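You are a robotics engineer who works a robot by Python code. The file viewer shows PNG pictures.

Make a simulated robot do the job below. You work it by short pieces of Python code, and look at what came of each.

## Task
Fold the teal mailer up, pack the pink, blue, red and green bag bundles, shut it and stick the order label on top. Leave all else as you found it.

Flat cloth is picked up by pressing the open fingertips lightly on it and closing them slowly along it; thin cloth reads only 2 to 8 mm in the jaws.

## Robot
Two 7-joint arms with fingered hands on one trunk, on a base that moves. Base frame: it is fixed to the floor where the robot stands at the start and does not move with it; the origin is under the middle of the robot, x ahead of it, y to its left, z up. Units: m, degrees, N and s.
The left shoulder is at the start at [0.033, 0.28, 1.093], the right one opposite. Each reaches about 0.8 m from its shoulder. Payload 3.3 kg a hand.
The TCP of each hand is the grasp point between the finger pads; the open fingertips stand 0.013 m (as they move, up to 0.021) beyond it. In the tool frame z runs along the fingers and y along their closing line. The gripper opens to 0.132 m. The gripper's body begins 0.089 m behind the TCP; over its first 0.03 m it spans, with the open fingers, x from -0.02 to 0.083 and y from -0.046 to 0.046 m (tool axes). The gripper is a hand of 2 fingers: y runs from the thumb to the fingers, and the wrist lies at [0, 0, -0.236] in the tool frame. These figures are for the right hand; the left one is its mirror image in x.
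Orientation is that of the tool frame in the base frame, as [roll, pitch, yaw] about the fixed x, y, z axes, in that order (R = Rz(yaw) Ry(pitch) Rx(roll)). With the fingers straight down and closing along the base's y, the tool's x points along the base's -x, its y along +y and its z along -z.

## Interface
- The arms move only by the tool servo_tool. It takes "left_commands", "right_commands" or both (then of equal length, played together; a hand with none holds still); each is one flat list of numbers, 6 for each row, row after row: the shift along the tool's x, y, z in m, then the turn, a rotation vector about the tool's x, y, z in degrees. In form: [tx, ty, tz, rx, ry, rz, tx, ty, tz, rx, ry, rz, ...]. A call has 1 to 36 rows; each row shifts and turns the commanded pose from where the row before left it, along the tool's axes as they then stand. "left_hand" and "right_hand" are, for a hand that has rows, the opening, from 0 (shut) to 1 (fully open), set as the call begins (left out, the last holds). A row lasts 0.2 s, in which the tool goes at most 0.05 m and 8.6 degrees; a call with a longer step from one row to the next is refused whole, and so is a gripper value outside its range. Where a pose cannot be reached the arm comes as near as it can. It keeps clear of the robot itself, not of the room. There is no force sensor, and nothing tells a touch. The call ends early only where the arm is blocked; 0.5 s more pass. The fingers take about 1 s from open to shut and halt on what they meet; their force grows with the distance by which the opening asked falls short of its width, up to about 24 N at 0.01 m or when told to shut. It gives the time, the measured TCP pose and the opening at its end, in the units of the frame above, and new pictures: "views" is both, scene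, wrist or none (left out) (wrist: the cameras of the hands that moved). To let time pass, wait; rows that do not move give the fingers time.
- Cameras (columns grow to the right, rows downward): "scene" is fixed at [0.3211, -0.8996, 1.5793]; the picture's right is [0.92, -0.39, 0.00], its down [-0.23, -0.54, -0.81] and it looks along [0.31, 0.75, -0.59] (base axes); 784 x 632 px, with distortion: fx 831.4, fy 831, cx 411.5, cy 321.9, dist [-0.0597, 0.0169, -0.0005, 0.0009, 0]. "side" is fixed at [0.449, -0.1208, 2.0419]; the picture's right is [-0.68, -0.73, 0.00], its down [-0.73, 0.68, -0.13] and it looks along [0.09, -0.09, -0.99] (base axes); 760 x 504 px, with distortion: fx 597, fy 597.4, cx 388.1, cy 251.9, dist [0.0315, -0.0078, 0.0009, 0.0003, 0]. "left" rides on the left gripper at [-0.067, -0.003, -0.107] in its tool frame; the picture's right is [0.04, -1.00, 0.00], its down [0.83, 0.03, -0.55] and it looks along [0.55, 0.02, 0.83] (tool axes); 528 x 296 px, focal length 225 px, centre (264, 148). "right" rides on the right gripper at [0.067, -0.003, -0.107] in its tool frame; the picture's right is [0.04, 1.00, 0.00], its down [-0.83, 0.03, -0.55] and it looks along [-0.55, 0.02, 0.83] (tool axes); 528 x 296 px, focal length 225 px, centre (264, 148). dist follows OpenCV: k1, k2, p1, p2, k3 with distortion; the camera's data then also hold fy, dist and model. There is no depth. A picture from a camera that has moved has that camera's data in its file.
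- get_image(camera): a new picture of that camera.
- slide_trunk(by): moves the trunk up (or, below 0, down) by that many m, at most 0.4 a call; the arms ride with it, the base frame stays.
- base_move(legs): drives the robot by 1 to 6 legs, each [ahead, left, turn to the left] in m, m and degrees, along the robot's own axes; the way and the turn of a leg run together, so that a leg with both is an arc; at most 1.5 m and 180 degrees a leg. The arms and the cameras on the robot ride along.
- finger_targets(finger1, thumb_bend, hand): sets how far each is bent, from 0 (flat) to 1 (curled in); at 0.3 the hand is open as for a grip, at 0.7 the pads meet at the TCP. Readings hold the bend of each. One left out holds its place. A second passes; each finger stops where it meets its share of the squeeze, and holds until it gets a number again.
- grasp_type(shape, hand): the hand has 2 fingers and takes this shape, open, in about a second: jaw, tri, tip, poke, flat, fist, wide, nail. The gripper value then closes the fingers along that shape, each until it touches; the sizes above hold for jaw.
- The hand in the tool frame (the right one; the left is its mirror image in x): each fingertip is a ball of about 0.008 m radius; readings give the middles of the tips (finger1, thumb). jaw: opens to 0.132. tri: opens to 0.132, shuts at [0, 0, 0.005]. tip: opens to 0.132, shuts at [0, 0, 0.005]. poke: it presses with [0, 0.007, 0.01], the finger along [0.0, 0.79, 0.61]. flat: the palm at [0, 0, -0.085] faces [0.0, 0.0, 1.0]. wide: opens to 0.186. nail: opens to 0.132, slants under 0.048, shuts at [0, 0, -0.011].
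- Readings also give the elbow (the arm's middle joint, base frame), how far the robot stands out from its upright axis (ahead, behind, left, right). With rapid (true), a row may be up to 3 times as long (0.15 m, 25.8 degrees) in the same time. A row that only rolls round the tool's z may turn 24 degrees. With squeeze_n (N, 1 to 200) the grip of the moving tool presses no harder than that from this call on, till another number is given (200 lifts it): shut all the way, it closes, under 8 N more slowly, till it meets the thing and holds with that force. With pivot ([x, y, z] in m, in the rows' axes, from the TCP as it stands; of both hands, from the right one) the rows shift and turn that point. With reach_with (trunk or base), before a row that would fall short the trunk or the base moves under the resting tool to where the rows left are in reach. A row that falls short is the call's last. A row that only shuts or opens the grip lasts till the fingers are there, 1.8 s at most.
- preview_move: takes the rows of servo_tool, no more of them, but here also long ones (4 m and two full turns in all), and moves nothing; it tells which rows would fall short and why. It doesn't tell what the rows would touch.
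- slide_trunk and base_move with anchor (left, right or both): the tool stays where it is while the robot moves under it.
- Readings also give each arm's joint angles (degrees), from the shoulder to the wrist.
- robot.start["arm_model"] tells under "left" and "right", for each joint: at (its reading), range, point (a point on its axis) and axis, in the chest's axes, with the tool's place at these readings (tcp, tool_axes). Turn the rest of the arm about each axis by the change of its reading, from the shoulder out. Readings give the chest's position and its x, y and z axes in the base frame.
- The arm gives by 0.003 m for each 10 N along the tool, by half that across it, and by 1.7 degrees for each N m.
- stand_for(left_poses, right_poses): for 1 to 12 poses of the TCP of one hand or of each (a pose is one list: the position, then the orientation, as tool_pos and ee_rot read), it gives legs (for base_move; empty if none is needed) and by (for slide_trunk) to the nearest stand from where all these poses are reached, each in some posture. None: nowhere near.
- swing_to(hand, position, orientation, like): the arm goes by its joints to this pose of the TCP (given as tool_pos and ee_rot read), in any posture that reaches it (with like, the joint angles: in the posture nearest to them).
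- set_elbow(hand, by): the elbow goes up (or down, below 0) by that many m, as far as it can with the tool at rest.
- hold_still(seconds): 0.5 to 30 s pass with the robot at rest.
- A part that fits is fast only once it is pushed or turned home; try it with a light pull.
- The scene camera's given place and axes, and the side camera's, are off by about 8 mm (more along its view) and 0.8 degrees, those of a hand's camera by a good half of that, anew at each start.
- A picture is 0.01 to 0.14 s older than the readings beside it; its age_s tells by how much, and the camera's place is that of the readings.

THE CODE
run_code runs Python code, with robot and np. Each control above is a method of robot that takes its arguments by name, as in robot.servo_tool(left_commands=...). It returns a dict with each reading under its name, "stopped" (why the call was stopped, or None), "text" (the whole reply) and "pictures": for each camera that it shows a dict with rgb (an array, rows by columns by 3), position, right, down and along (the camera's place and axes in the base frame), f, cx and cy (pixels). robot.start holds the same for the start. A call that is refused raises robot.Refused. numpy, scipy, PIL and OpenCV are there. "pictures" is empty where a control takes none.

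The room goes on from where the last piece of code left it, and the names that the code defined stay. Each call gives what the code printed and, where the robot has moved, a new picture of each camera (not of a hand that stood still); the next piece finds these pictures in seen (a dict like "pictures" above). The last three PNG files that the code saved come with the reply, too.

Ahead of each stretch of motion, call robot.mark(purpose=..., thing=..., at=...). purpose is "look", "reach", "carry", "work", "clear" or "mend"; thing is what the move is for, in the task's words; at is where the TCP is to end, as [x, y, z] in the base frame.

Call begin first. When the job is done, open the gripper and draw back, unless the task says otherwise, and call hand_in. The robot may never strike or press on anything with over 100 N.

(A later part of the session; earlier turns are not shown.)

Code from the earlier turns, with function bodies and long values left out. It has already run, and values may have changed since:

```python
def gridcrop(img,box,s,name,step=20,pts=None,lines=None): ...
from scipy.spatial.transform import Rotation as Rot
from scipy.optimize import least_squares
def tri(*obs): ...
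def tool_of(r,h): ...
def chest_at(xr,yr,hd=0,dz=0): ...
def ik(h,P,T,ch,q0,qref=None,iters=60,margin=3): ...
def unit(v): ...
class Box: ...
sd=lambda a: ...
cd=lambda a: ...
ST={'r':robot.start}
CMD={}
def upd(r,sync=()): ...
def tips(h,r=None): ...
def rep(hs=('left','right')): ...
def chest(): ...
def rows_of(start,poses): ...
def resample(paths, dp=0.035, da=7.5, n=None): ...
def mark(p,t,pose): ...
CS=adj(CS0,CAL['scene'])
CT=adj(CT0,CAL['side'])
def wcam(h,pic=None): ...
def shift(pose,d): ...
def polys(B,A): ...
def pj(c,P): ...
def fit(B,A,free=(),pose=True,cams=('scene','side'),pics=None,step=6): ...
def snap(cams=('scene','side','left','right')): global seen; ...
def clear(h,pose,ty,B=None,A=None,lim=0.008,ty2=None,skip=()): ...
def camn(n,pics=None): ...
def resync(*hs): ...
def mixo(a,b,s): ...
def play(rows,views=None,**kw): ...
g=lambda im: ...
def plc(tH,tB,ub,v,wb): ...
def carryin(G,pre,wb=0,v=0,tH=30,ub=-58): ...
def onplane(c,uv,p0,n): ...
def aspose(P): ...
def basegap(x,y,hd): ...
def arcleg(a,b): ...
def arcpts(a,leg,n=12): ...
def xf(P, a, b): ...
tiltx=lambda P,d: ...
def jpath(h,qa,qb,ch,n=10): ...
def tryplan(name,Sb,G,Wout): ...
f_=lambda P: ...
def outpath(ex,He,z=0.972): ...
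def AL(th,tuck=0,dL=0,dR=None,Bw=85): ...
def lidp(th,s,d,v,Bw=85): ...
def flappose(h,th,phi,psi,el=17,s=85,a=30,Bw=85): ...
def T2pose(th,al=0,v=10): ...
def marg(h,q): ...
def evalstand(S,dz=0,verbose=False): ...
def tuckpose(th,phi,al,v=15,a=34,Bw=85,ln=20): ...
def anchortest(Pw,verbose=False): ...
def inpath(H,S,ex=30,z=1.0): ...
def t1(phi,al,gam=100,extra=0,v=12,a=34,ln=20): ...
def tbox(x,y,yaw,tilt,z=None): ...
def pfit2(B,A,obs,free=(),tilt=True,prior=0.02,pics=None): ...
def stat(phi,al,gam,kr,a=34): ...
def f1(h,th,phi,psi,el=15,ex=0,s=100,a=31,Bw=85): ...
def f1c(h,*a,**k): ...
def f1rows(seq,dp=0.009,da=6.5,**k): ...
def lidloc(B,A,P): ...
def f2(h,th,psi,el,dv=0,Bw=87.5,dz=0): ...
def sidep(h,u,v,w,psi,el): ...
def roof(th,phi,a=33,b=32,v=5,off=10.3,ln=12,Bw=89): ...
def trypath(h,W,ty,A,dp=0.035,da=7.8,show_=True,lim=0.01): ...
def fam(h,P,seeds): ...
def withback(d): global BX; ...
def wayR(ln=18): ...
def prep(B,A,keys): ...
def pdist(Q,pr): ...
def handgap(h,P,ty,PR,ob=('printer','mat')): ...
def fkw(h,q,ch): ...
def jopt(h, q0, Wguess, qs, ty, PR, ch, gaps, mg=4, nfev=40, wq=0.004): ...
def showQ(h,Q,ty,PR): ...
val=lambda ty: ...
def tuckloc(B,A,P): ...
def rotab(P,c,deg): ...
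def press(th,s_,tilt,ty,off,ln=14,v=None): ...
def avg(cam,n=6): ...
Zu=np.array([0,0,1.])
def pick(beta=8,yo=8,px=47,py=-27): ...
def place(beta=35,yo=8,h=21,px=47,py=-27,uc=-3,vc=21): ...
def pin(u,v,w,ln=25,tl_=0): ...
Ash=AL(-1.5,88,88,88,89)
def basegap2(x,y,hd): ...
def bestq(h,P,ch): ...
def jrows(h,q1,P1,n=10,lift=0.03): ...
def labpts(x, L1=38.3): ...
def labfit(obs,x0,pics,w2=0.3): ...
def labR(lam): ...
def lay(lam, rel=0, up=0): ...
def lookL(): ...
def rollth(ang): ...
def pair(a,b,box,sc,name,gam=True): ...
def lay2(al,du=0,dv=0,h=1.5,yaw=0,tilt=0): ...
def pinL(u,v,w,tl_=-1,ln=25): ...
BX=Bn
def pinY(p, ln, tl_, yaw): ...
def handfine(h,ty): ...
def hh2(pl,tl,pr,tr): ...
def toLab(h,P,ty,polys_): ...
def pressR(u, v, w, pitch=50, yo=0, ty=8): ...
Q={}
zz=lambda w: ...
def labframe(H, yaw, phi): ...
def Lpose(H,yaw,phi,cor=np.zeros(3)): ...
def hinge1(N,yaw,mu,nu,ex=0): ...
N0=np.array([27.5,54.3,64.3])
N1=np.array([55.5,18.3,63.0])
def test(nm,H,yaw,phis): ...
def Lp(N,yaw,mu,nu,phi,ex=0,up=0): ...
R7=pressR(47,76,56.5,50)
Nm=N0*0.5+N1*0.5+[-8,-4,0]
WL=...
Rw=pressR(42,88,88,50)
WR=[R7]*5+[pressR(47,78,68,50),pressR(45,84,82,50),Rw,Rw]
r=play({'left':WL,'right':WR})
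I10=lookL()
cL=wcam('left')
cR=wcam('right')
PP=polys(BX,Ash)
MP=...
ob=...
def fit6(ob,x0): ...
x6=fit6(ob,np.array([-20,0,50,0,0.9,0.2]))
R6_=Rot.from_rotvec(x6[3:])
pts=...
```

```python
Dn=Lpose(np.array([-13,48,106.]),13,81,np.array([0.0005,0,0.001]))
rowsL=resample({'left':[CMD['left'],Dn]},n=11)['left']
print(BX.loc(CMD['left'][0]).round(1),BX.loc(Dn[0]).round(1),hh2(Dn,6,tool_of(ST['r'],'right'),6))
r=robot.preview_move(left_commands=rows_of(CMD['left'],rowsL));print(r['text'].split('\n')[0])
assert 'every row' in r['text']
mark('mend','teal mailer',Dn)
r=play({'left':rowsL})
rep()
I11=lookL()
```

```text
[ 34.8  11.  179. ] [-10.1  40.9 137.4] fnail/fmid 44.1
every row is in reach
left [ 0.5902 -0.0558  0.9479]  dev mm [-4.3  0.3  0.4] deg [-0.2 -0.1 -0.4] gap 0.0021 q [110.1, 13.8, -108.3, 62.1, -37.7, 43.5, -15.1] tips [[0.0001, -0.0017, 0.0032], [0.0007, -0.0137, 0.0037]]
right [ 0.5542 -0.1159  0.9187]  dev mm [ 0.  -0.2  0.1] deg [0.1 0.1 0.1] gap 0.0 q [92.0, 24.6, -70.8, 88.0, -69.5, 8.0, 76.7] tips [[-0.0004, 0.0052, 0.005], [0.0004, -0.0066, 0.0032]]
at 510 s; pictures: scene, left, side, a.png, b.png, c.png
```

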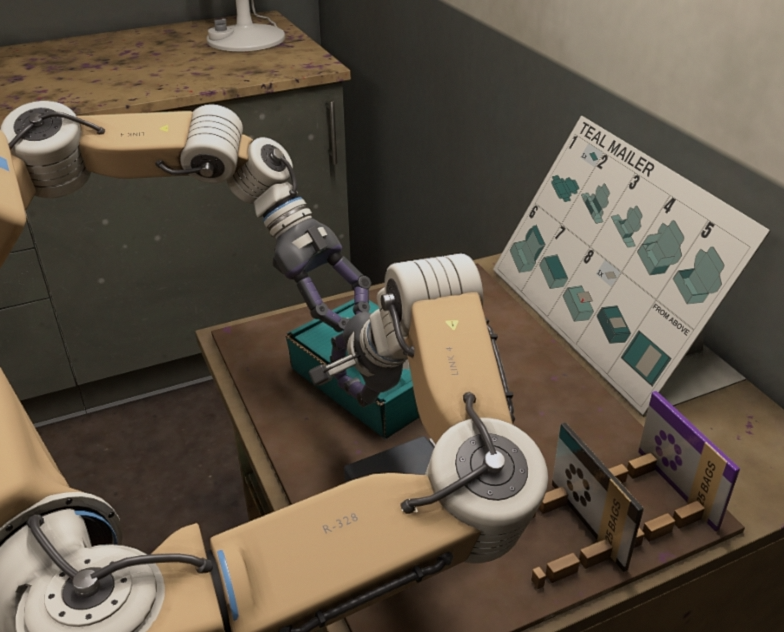

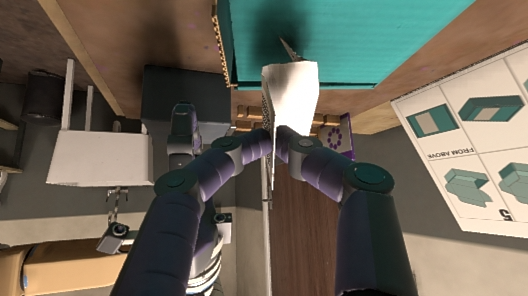

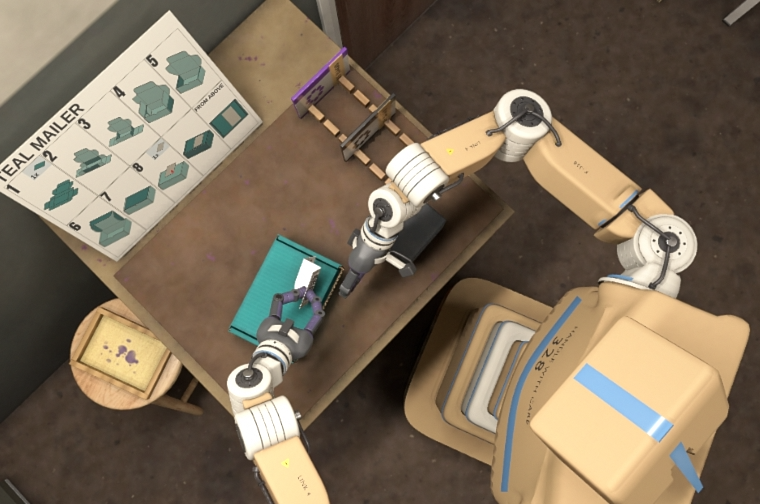

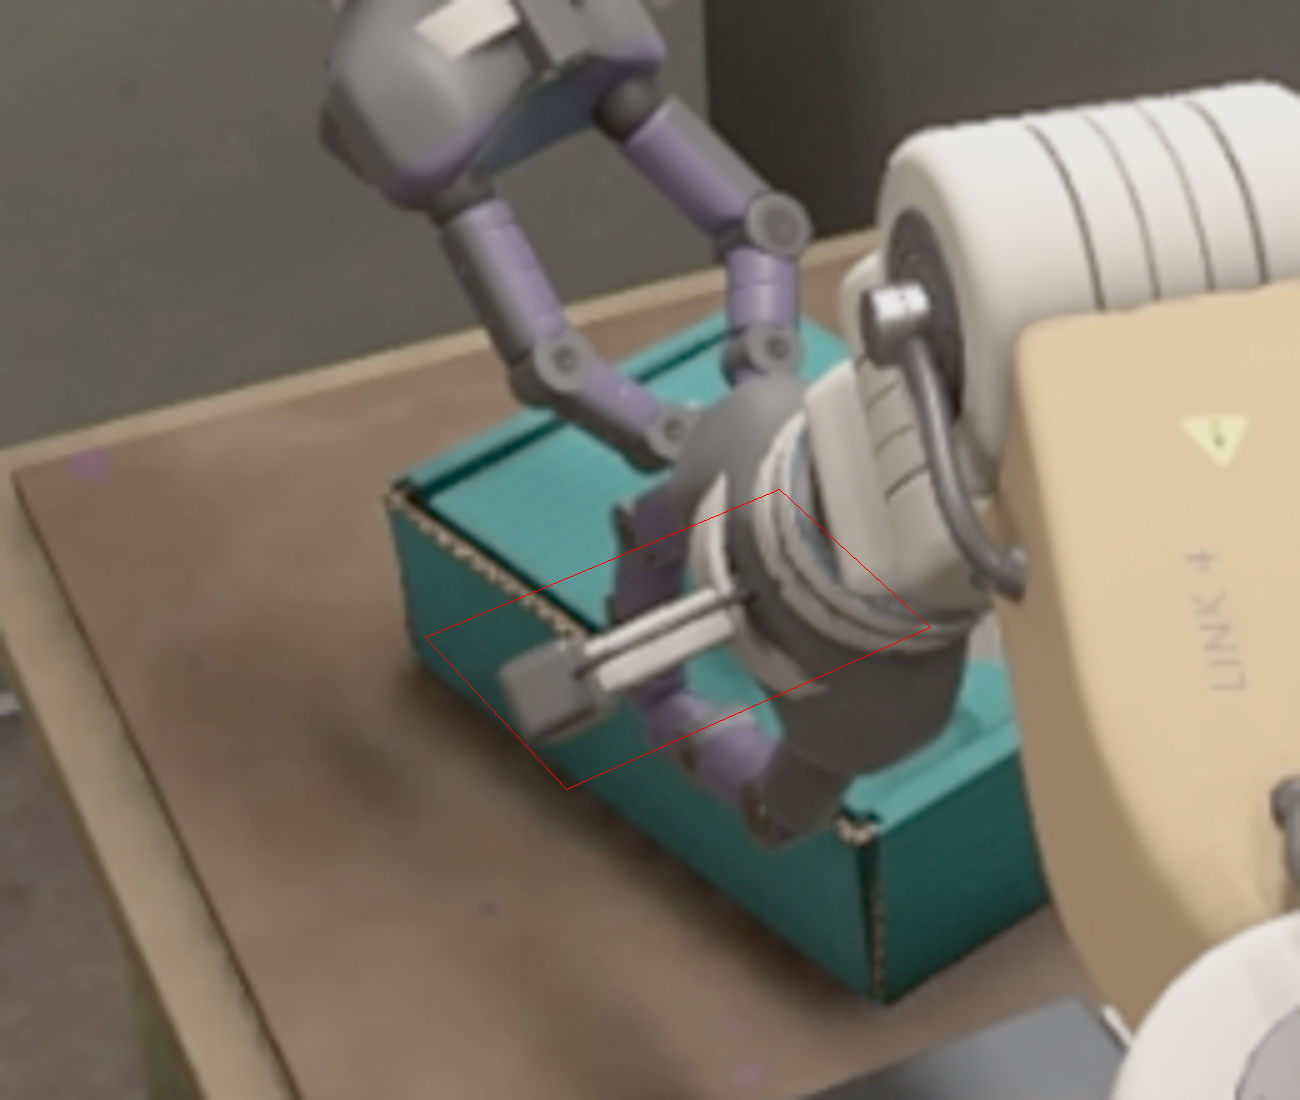

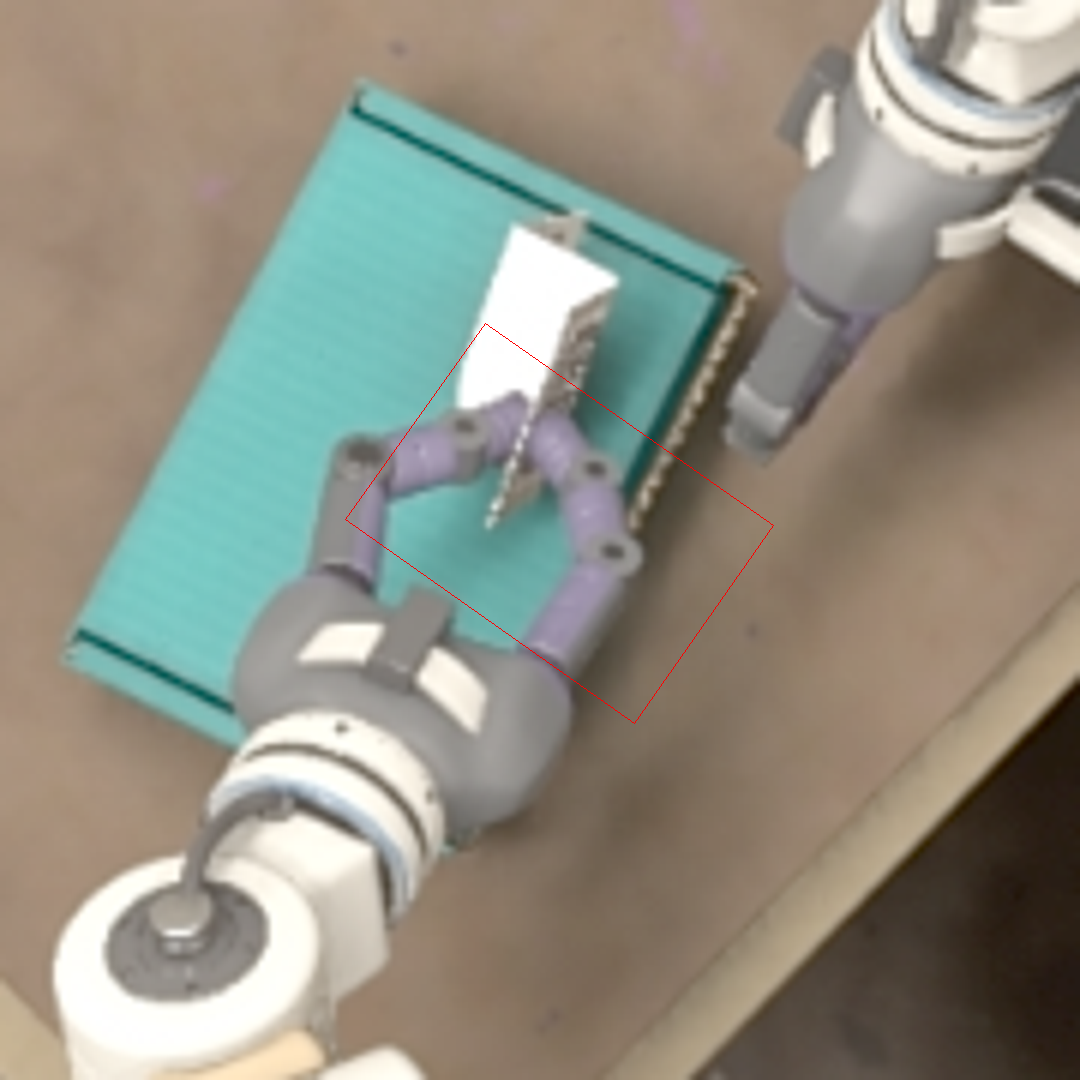

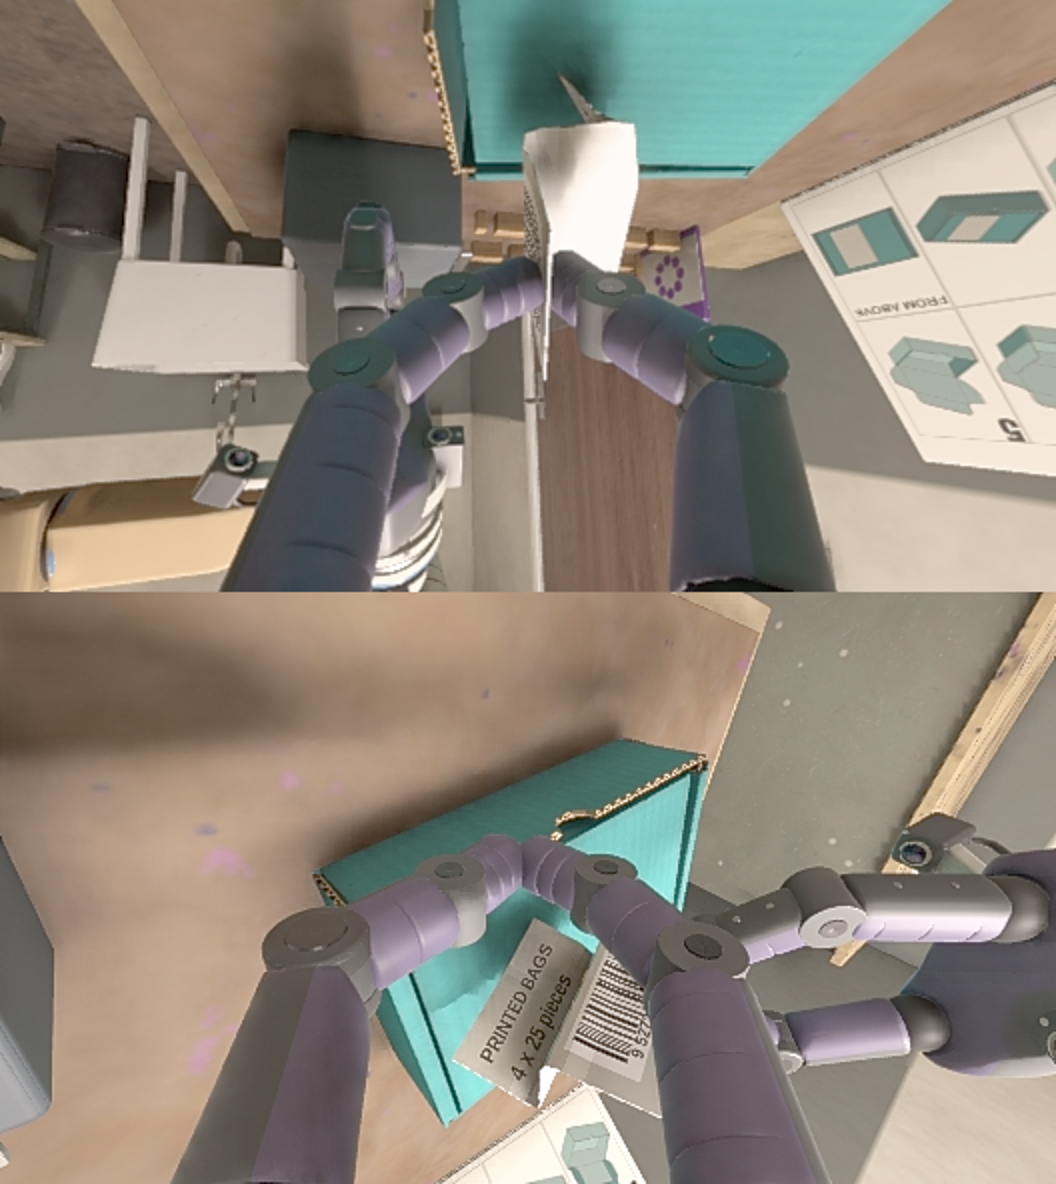

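```python
s=snap();cL=wcam('left');cR=wcam('right')
BX_2=BX
B4,_=fit(Box(*BX.p(-55,10,0)[:2],BX.yaw+8,BX.c[2]),Ash,cams=('scene','side'));print(BX.loc(B4.c).round(1))
gridcrop(g(I11[1]),(225,230,355,360),8.5,'/tmp/a.png',step=10)
gridcrop(g(I11[2]),(210,10,390,210),5.8,'/tmp/b.png',step=20)
gridcrop(g(I11[3]),(150,60,370,280),5.2,'/tmp/c.png',step=20)
```

```text
box [ 0.6302 -0.0141] -158.66 {}
[-54.    7.5   0. ]
at 510 s; pictures: a.png, b.png, c.png
```

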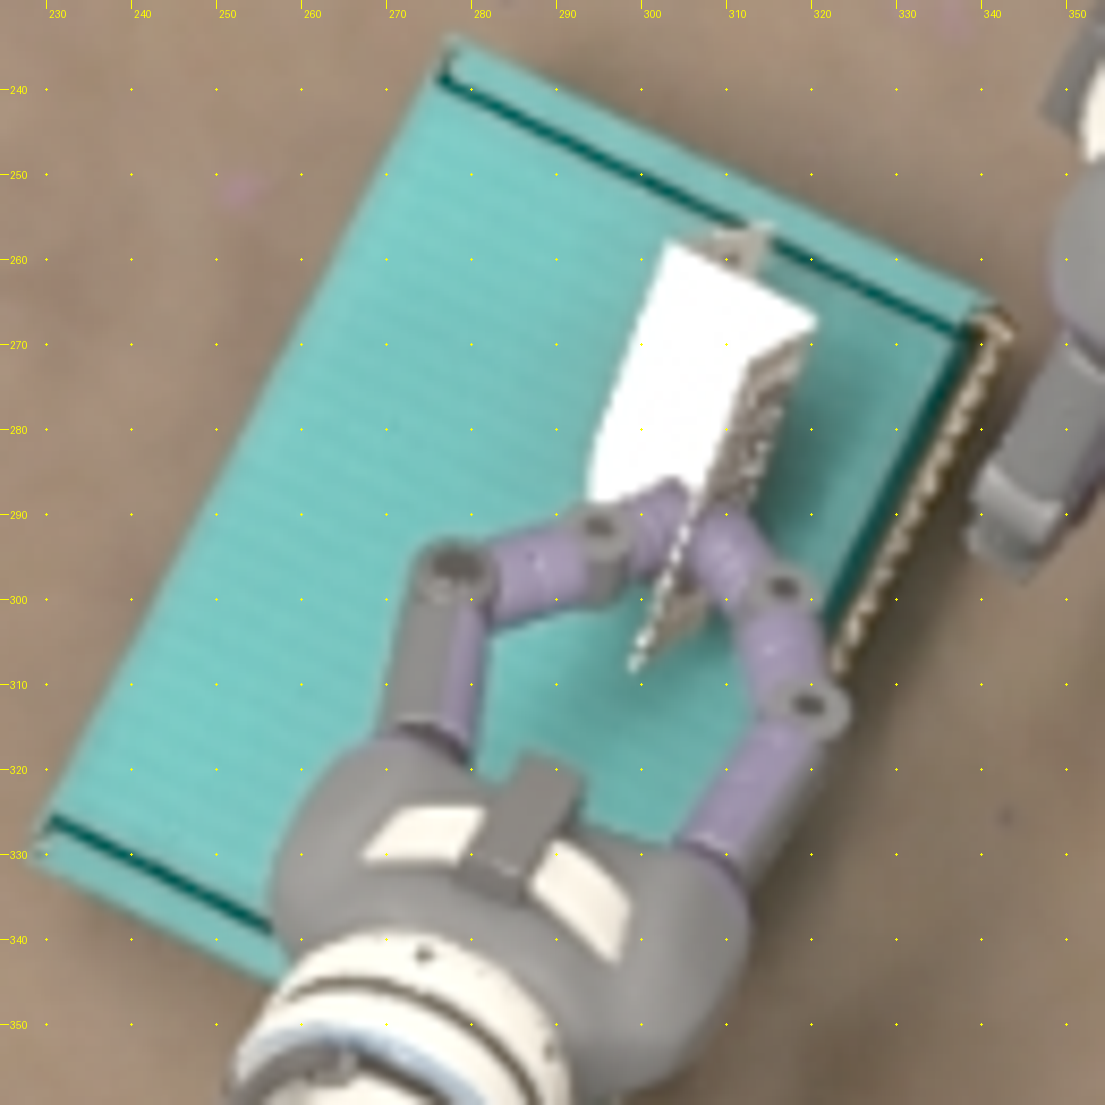

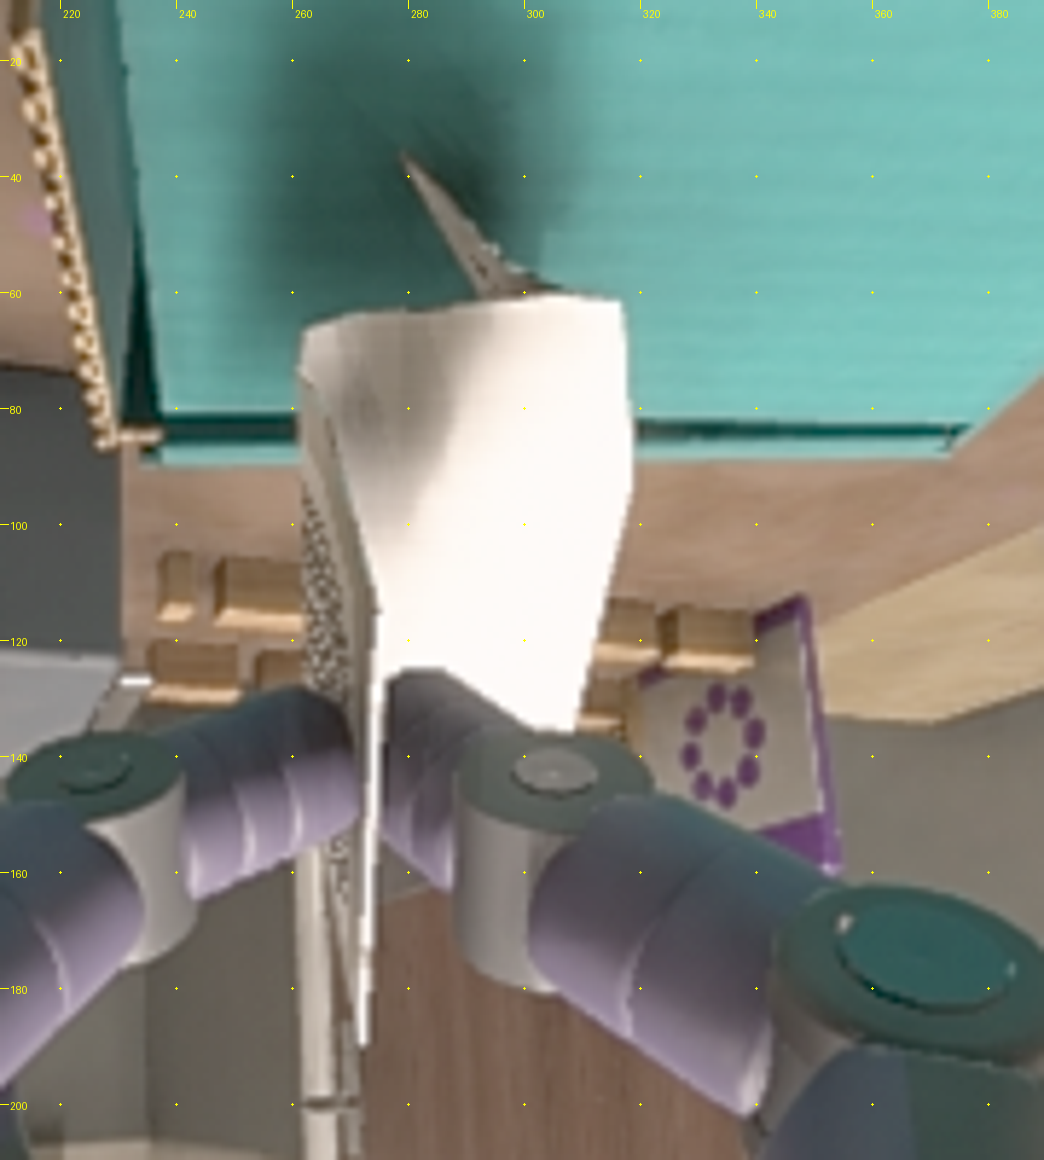

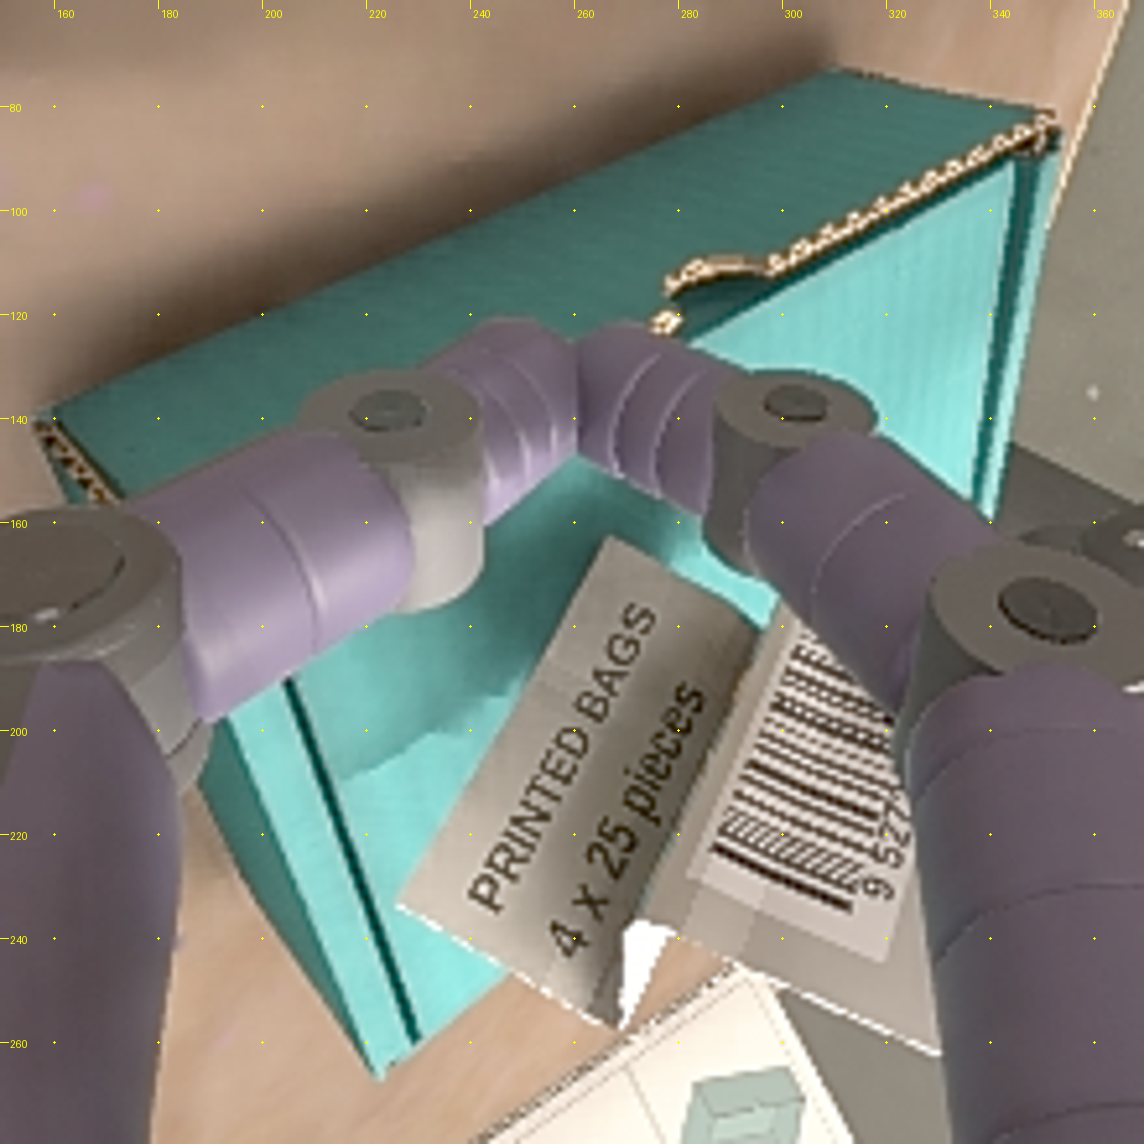

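```python
pts={'NL':[(cL,(278.7,35)),(cR,(267,162.3))],'NR':[(cR,(225.7,233.8)),(CT,(315.5,256))],'2R':[(cR,(268.5,257.7)),(CT,(303,257.7))],
'1R':[(cR,(272,236.5)),(CT,(321,267.3))],'FR':[(cL,(272,190)),(CT,(312.3,271.5))],'FL':[(cL,(274.5,115)),(CT,(299,308.5))],'2L':[(cL,(316.5,60.5)),(CT,(293.5,291))]}
MP.update({'lFR':(64.5,92.5,60.5),'lBL':(-70,-92.5,63.5)})
ob=[('side','BTR',(277.7,233.3)),('side','lBR',(276,239.5)),('side','lBL',(230.7,325.2)),('side','BTL',(227.8,330.5)),('side','lFR',(337.3,270)),
('right','FBL',(309.5,72.5)),('right','FBR',(156,139.5)),('right','lFL',(344.3,90.5)),('right','lBR',(230.5,259.5)),('right','BTR',(222.5,267.5)),('left','lFR',(237.5,80.5)),('left','lBR',(378.5,82.5))]
x6=fit6(ob,np.array([-54,7,0,0,0,0.16]))
print('pos',x6[:3].round(1),'yaw,pitch,roll',Rot.from_rotvec(x6[3:]).as_euler('ZYX',degrees=True).round(1))
yw=Rot.from_rotvec(x6[3:]).as_euler('ZYX',degrees=True)[0]
BX=Box(*BX_2.p(x6[0],x6[1],0)[:2],BX_2.yaw+yw,BX_2.c[2]);print(BX.c,BX.yaw)
tgt=np.array([BX.p(u,v,w) for u,v,w in ((-60,59.4,62),(55,59.4,59.7),(55,-18,59.7),(-60,-18,62),(-60,59.4,62))])
for k,o in pts.items():
    Q[k],e=tri(*o);print(k,BX.loc(Q[k]).round(1),'err %.1f'%(e*1000))
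print('pinch',BX.loc(tips('left').mean(0)).round(1),'tipsR',[BX.loc(t).round(1) for t in tips('right')])
print('left axes',(BX.R.T@tool_of(ST['r'],'left')[1]).T.round(2))
print('lid',[BX.loc(tri(*o)[0]).round(1) for o in ([(CT,(276,239.5)),(cR,(230.5,259.5)),(cL,(378.5,82.5))],[(CT,(337.3,270)),(cL,(237.5,80.5))])])
```

```text
res [ 0.   1.2 -0.2 -0.   0.3 -0.4  0.  -0.9 -0.2 -0.3  0.  -0.5 -0.7 -0.9  0.2  0.2  0.2  0.2  0.4 -0.1  0.2 -0.2  0.7  0.6]
pos [-52.8   6.    4.2] yaw,pitch,roll [ 8.7  1.1 -0.8]
[ 0.6287 -0.0129  0.8101] -158.99600559119682
NL [34.8 29.4 64.9] err 0.1
NR [19.9 97.5 91.4] err 0.2
2R [  5.8  82.  123.1] err 0.5
1R [ 44.8  81.1 129.3] err 0.2
FR [ 39.9  65.9 163.5] err 0.6
FL [ 43.5  -4.4 131.5] err 0.1
2L [13.7 19.3 89.9] err 1.1
pinch [ 43.5  28.4 135.7] tipsR [array([105. ,  62.4, 108.1]), array([107.4,  72.4, 101.9])]
left axes [[-0.05  0.7   0.71]
 [ 1.    0.07 -0.  ]
 [-0.05  0.71 -0.7 ]]
lid [array([-68.2,  93.7,  66.6]), array([66.2, 93. , 62.7])]
at 510 s; pictures: none, as the robot has not moved
```

```python
print(ST['r']['robot x, y, heading'] if 'robot x, y, heading' in ST['r'] else [k for k in ST['r']])
bx,by,hd=0.1091,-0.271,23.7
for d in (0,0.03,0.05,0.07,0.09):
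    print(d,'ahead gap',round(basegap2(bx+d*cd(hd),by+d*sd(hd),hd),3),'| 45 left',round(basegap2(bx+d*cd(hd+35),by+d*sd(hd+35),hd),3),'| turn-6',round(basegap2(bx+d*cd(hd),by+d*sd(hd),hd-6),3))
print(chest())
```

```text
[0.1091, -0.271, 23.7]
0 ahead gap 0.023 | 45 left 0.023 | turn-6 0.035
0.03 ahead gap -0.005 | 45 left 0.006 | turn-6 0.007
0.05 ahead gap -0.023 | 45 left -0.005 | turn-6 -0.011
0.07 ahead gap -0.042 | 45 left -0.016 | turn-6 -0.03
0.09 ahead gap -0.061 | 45 left -0.027 | turn-6 -0.049
(array([ 0.1287, -0.2659,  1.0934]), array([[ 0.9147, -0.3994,  0.062 ],
       [ 0.3985,  0.9168,  0.0268],
       [-0.0675,  0.0001,  0.9977]]))
at 510 s; pictures: none, as the robot has not moved
```

```python
PL0=tool_of(ST['r'],'left')
bF=unit(Q['FR']-Q['FL']);aF=unit(Q['1R']-Q['FR']);aF=unit(aF-bF*(aF@bF));RF=np.column_stack([aF,bF,np.cross(aF,bF)])
HF=(Q['FL']+Q['FR'])/2+aF*0.0383
print('far row axes',(BX.R.T@RF).T.round(2),'hinge',BX.loc(HF).round(1),'pinch in row',((tips('left').mean(0)-Q['FL'])@RF*1000).round(1))
relp=RF.T@(PL0[0]-HF);relR=RF.T@PL0[1]
N1=np.array([55,20.7,63.3])
keyL={'hover':Lpose(hinge1(N1,0,78,78)+[0,0,8],0,76),'45':Lpose(hinge1(N1,0,45,45),0,84),'flat':Lpose(hinge1(N1,0,1,1),0,90)}
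keyL['out']=shift(keyL['flat'],Zu*0.03)
keyR={'near':pressR(37,20,60,50,20),'mid':pressR(3,26,60,50,25),'far':pressR(-42,-5,60,50,40)}
qL=np.array(ST['r']['left_joint angles']);qR=np.array(ST['r']['right_joint angles'])
ch0=chest();c_at=chest_at(bx,by,hd);off=ch0[0]-c_at[0];print('off',off.round(4))
for dh,ah,lf in ((0,0,0),(-6,0.015,0),(-10,0.02,0),(-14,0.025,0),(-18,0.03,0),(-14,0.025,0.03)):
    m=hd+dh/2;x_,y_=bx+ah*cd(m)-lf*sd(m),by+ah*sd(m)+lf*cd(m)
    c_=chest_at(x_,y_,hd+dh);c_=(c_[0]+off,c_[1]);out=[]
    for k,P in keyL.items():
        q,e,_=ik('left',*P,c_,qL,iters=60);out.append('%s e%.0f q4 %.0f q6 %.0f'%(k,e*1000,q[3],q[5]))
    for k,P in keyR.items():
        q,e,_=ik('right',*P,c_,qR,iters=60);out.append('R%s e%.0f q4 %.0f'%(k,e*1000,q[3]))
    print((dh,ah,lf),'gap %.3f'%basegap2(x_,y_,hd+dh),out)
```

```text
far row axes [[ 0.13  0.42 -0.9 ]
 [-0.05  0.91  0.41]
 [ 0.99 -0.01  0.14]] hinge [ 46.6  46.7 113. ] pinch in row [ 9.9 31.5  0.2]
off [ 0.0014 -0.0029  0.0022]
(0, 0, 0) gap 0.023 ['hover e31 q4 31 q6 82', '45 e33 q4 34 q6 71', 'flat e4 q4 19 q6 65', 'out e11 q4 26 q6 65', 'Rnear e0 q4 70', 'Rmid e0 q4 60', 'Rfar e0 q4 40']
(-6, 0.015, 0) gap 0.021 ['hover e0 q4 45 q6 72', '45 e0 q4 42 q6 58', 'flat e0 q4 45 q6 36', 'out e0 q4 44 q6 42', 'Rnear e0 q4 64', 'Rmid e0 q4 52', 'Rfar e0 q4 31']
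(-10, 0.02, 0) gap 0.026 ['hover e0 q4 54 q6 62', '45 e0 q4 54 q6 46', 'flat e0 q4 60 q6 27', 'out e0 q4 58 q6 32', 'Rnear e0 q4 56', 'Rmid e0 q4 44', 'Rfar e22 q4 40']
(-14, 0.025, 0) gap 0.031 ['hover e0 q4 65 q6 53', '45 e0 q4 67 q6 38', 'flat e0 q4 72 q6 22', 'out e0 q4 71 q6 26', 'Rnear e0 q4 48', 'Rmid e0 q4 37', 'Rfar e78 q4 42']
(-18, 0.03, 0) gap 0.037 ['hover e0 q4 76 q6 47', '45 e0 q4 77 q6 33', 'flat e0 q4 82 q6 18', 'out e0 q4 81 q6 22', 'Rnear e0 q4 42', 'Rmid e18 q4 39', 'Rfar e136 q4 42']
(-14, 0.025, 0.03) gap 0.038 ['hover e0 q4 62 q6 54', '45 e0 q4 63 q6 39', 'flat e0 q4 69 q6 22', 'out e0 q4 67 q6 26', 'Rnear e0 q4 55', 'Rmid e0 q4 42', 'Rfar e24 q4 39']
at 510 s; pictures: none, as the robot has not moved
```

```python
mark('mend','order label',CMD['left'])
pb={h:tool_of(ST['r'],h) for h in ('left','right')}
r=upd(robot.base_move(legs=[[0.02,0,-10]],anchor='both'))
print(r['text'],r.get('stopped'))
resync('left','right')
for h in pb: print(h,((CMD[h][0]-pb[h][0])*1000).round(1))
I12=lookL()
```

```text
clock: 512.4
left_tool_pos: [0.591, -0.0557, 0.9467]
left_ee_rot: [179.9, -45.1, -64.5]
left_finger_gap: 0.0021
left_shape: wide
left_bend: [0.74, 0.66]
left_fingertips: [[0.0001, -0.0017, 0.0032], [-0.0004, -0.013, 0.004]]
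left_joint angles: [111.4, 36.5, -103.2, 89.4, -41.3, 28.5, -8.7]
left_elbow: [0.2942, 0.2137, 1.1642]
right_tool_pos: [0.554, -0.1159, 0.9188]
right_ee_rot: [140.4, -0.3, -167.8]
right_finger_gap: 0.0
right_shape: jaw
right_bend: [0.71, 0.7]
right_fingertips: [[-0.0004, 0.0052, 0.005], [0.0004, -0.0066, 0.0032]]
right_joint angles: [94.4, 10.2, -73.8, 76.1, -68.9, 11.5, 70.5]
right_elbow: [0.512, -0.4871, 1.1079]
trunk travel left (down, up): [-0.377, 0.384]
robot x, y, heading: [0.1231, -0.2677, 13.2]
stands out: [0.554, 0.3, 0.502, 0.374]
chest position: [0.1456, -0.2642, 1.0949]
chest axes: [[0.97, 0.2333, -0.0677], [-0.2339, 0.9723, -0.0008], [0.0656, 0.0166, 0.9977]] None
left [ 0.8  0.1 -1.2]
right [-0.2  0.   0.1]
at 512 s; pictures: scene, side, a.png, b.png, c.png
```

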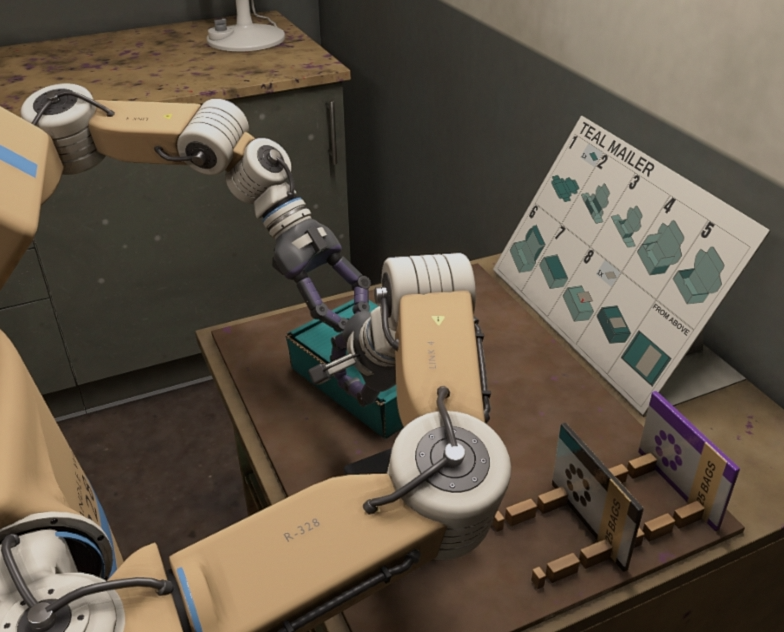

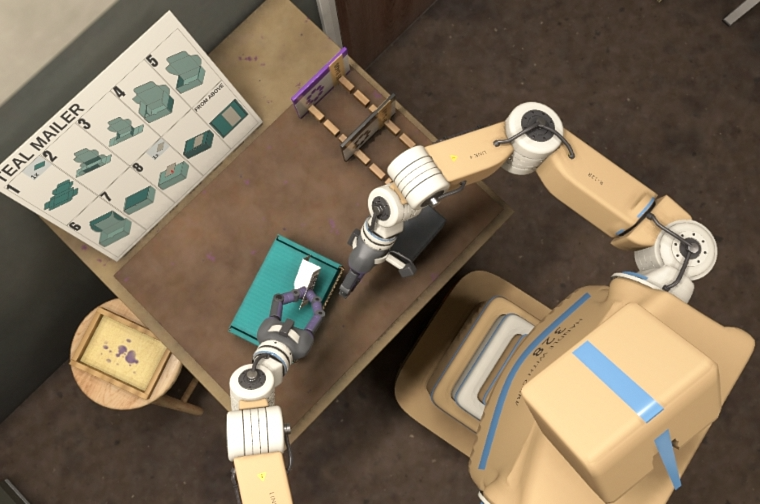

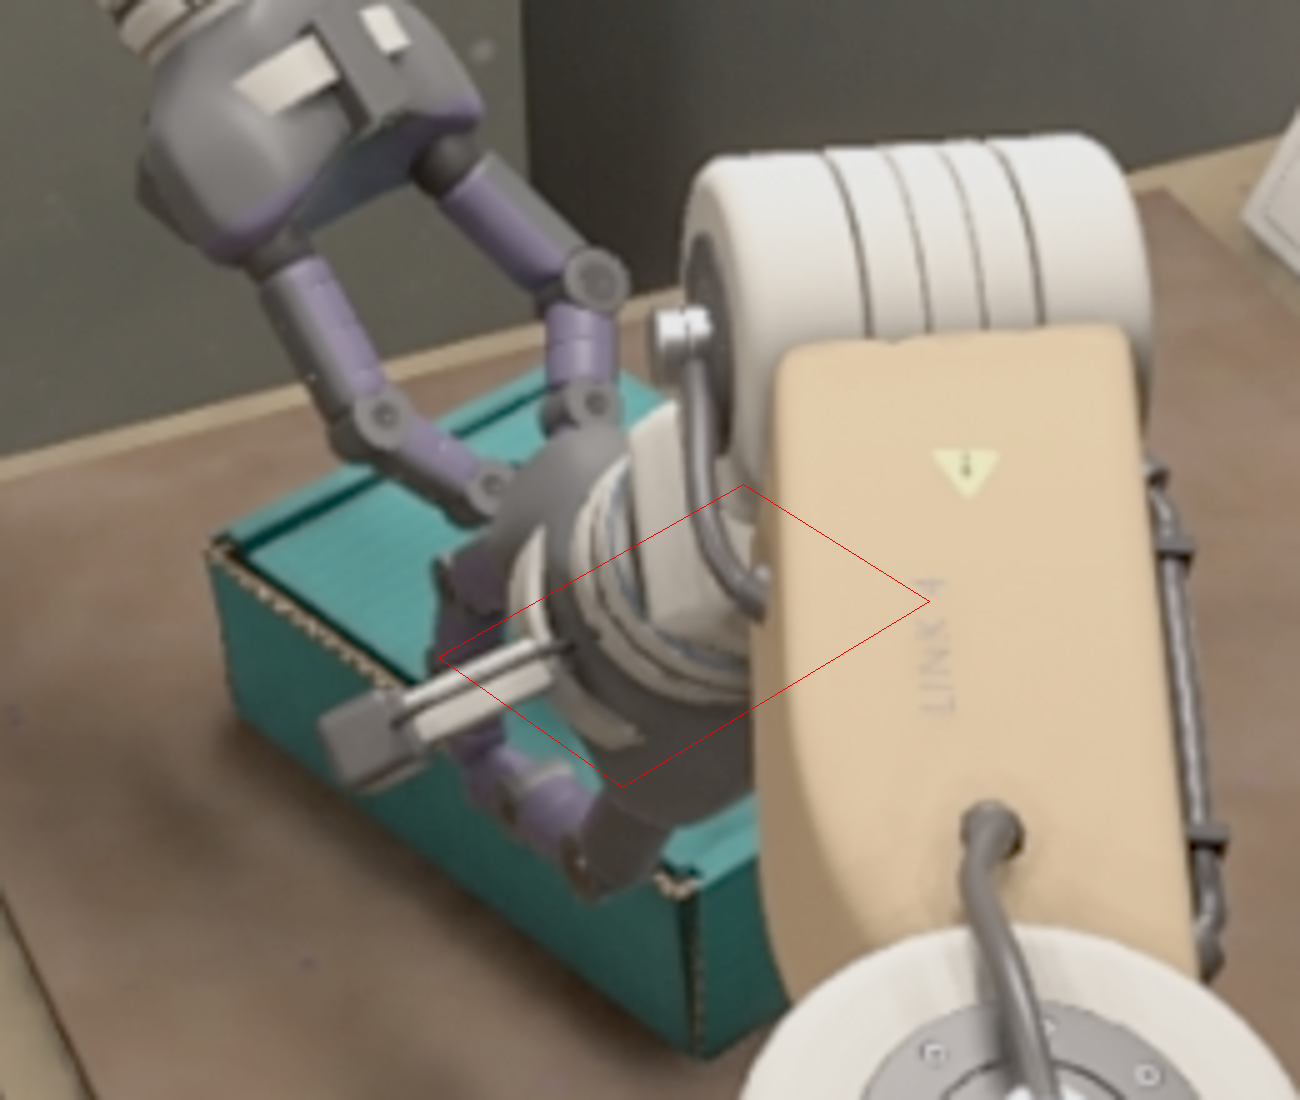

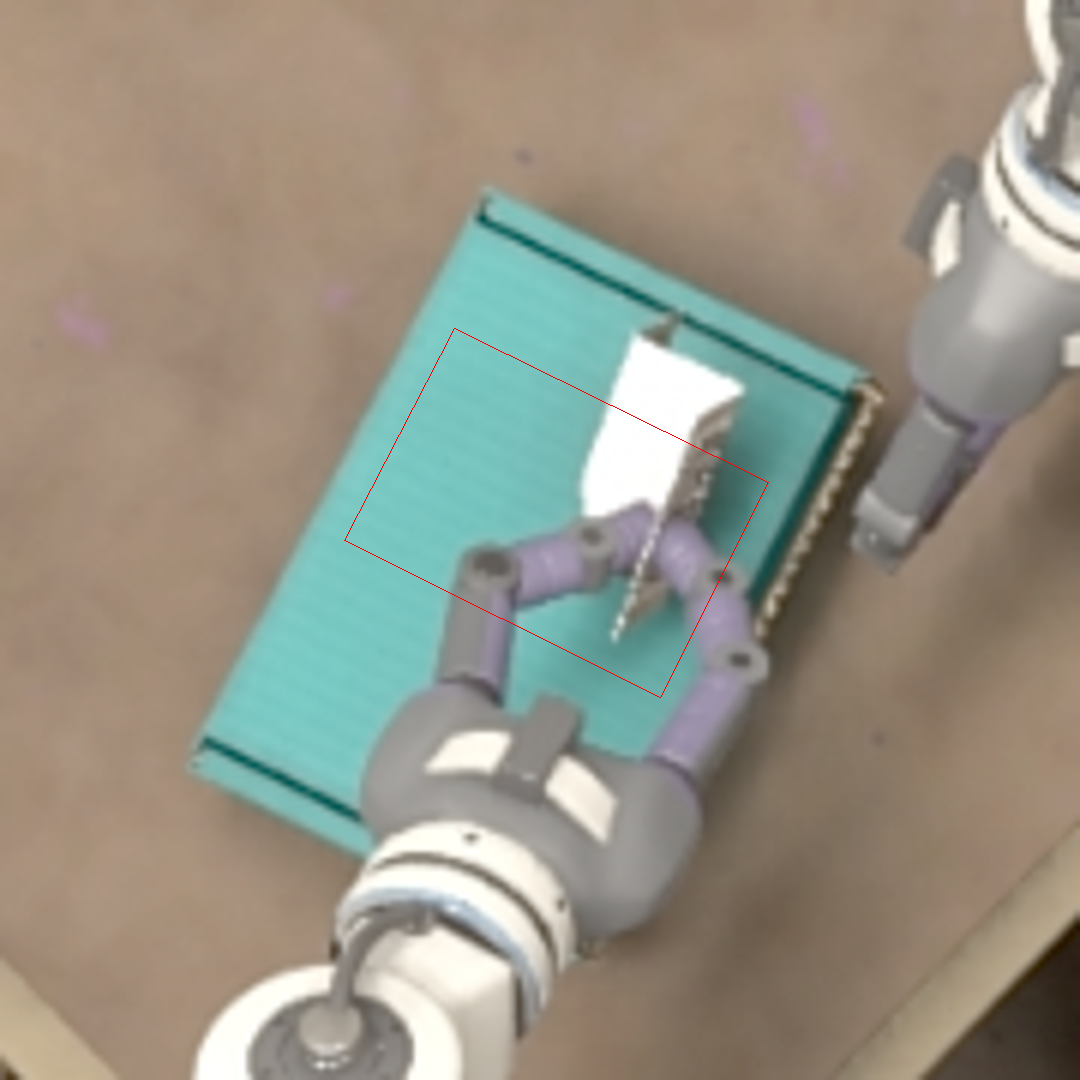

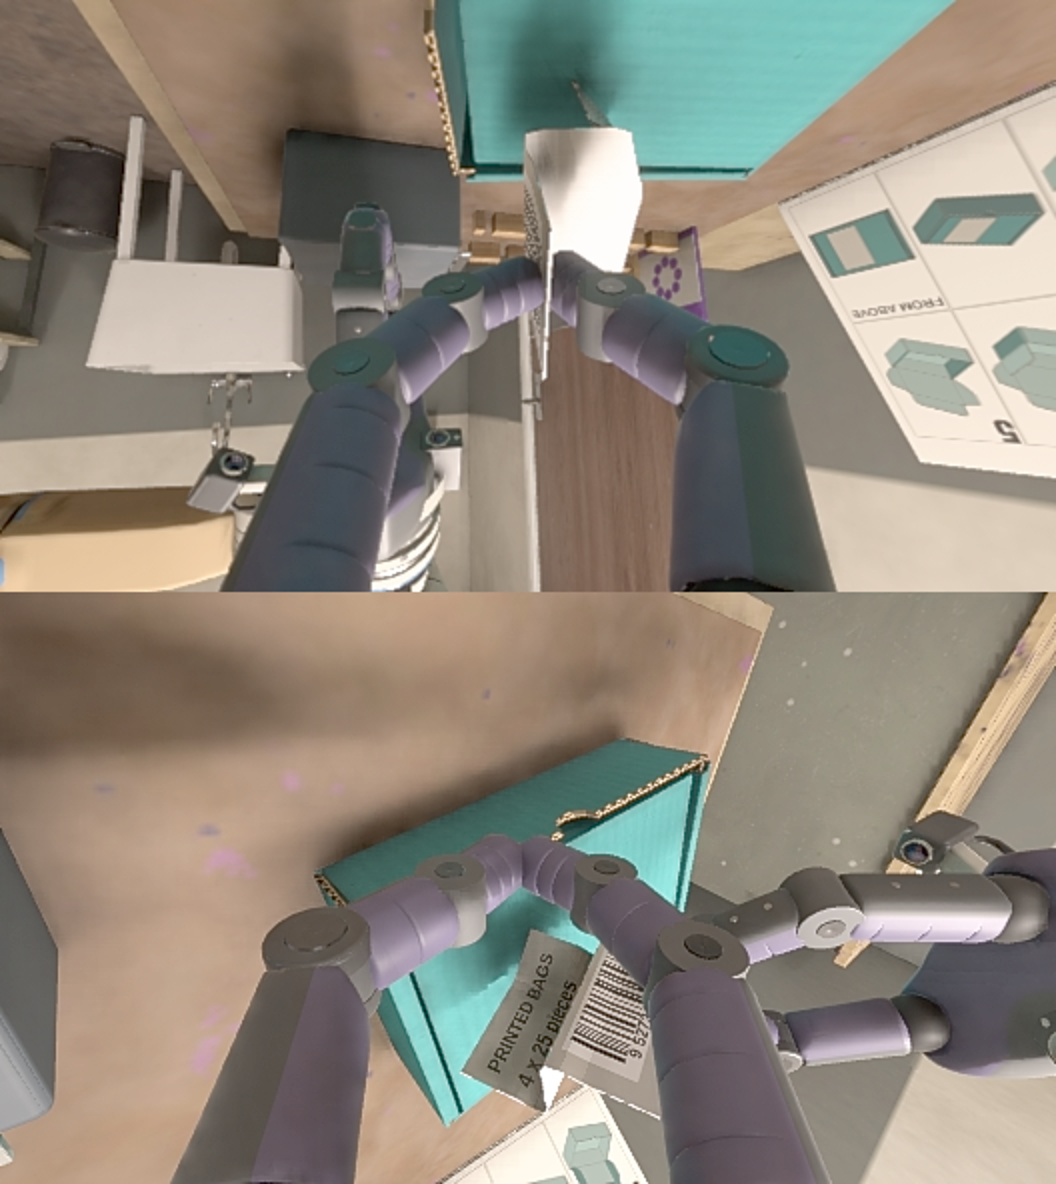

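```python
Hv=Lpose(hinge1(N1,0,80,80)+[0,0,12],0,74)
C0=CMD['left'];Wm=(C0[0]*0.55+Hv[0]*0.45+Zu*0.008,mixo(C0[1],Hv[1],0.3))
rowsL=resample({'left':[C0,Wm,Hv]},dp=0.01,da=4.5)['left']
print(len(rowsL),BX.loc(Hv[0]).round(1),hh2(Hv,6,tool_of(ST['r'],'right'),6))
r=robot.preview_move(left_commands=rows_of(CMD['left'],rowsL));print(r['text'].split('\n')[0])
assert 'every row' in r['text']
mark('mend','order label',Hv)
r=play({'left':rowsL})
rep()
I13=lookL()
gridcrop(g(I13[3]),(170,60,450,296),4.6,'/tmp/a.png',step=20)
```

```text
7 [ 41.3  12.1 182.2] fnail/fmid 59.0
every row is in reach
left [ 0.5965 -0.041   0.9937]  dev mm [ 2.  -2.   1.4] deg [-0.  -0.1  0.2] gap 0.0021 q [127.7, 2.0, -132.3, 49.3, -58.3, 68.3, -20.2] tips [[0.0001, -0.0022, 0.0029], [-0.0004, -0.013, 0.004]]
right [ 0.5539 -0.1166  0.919 ]  dev mm [-0.1 -0.7  0.2] deg [ 0.1 -0.1 -0. ] gap 0.0 q [94.4, 10.3, -73.8, 76.2, -68.8, 11.4, 70.6] tips [[-0.0004, 0.0052, 0.005], [0.0004, -0.0066, 0.0032]]
at 515 s; pictures: scene, left, side, b.png, c.png, a.png
```

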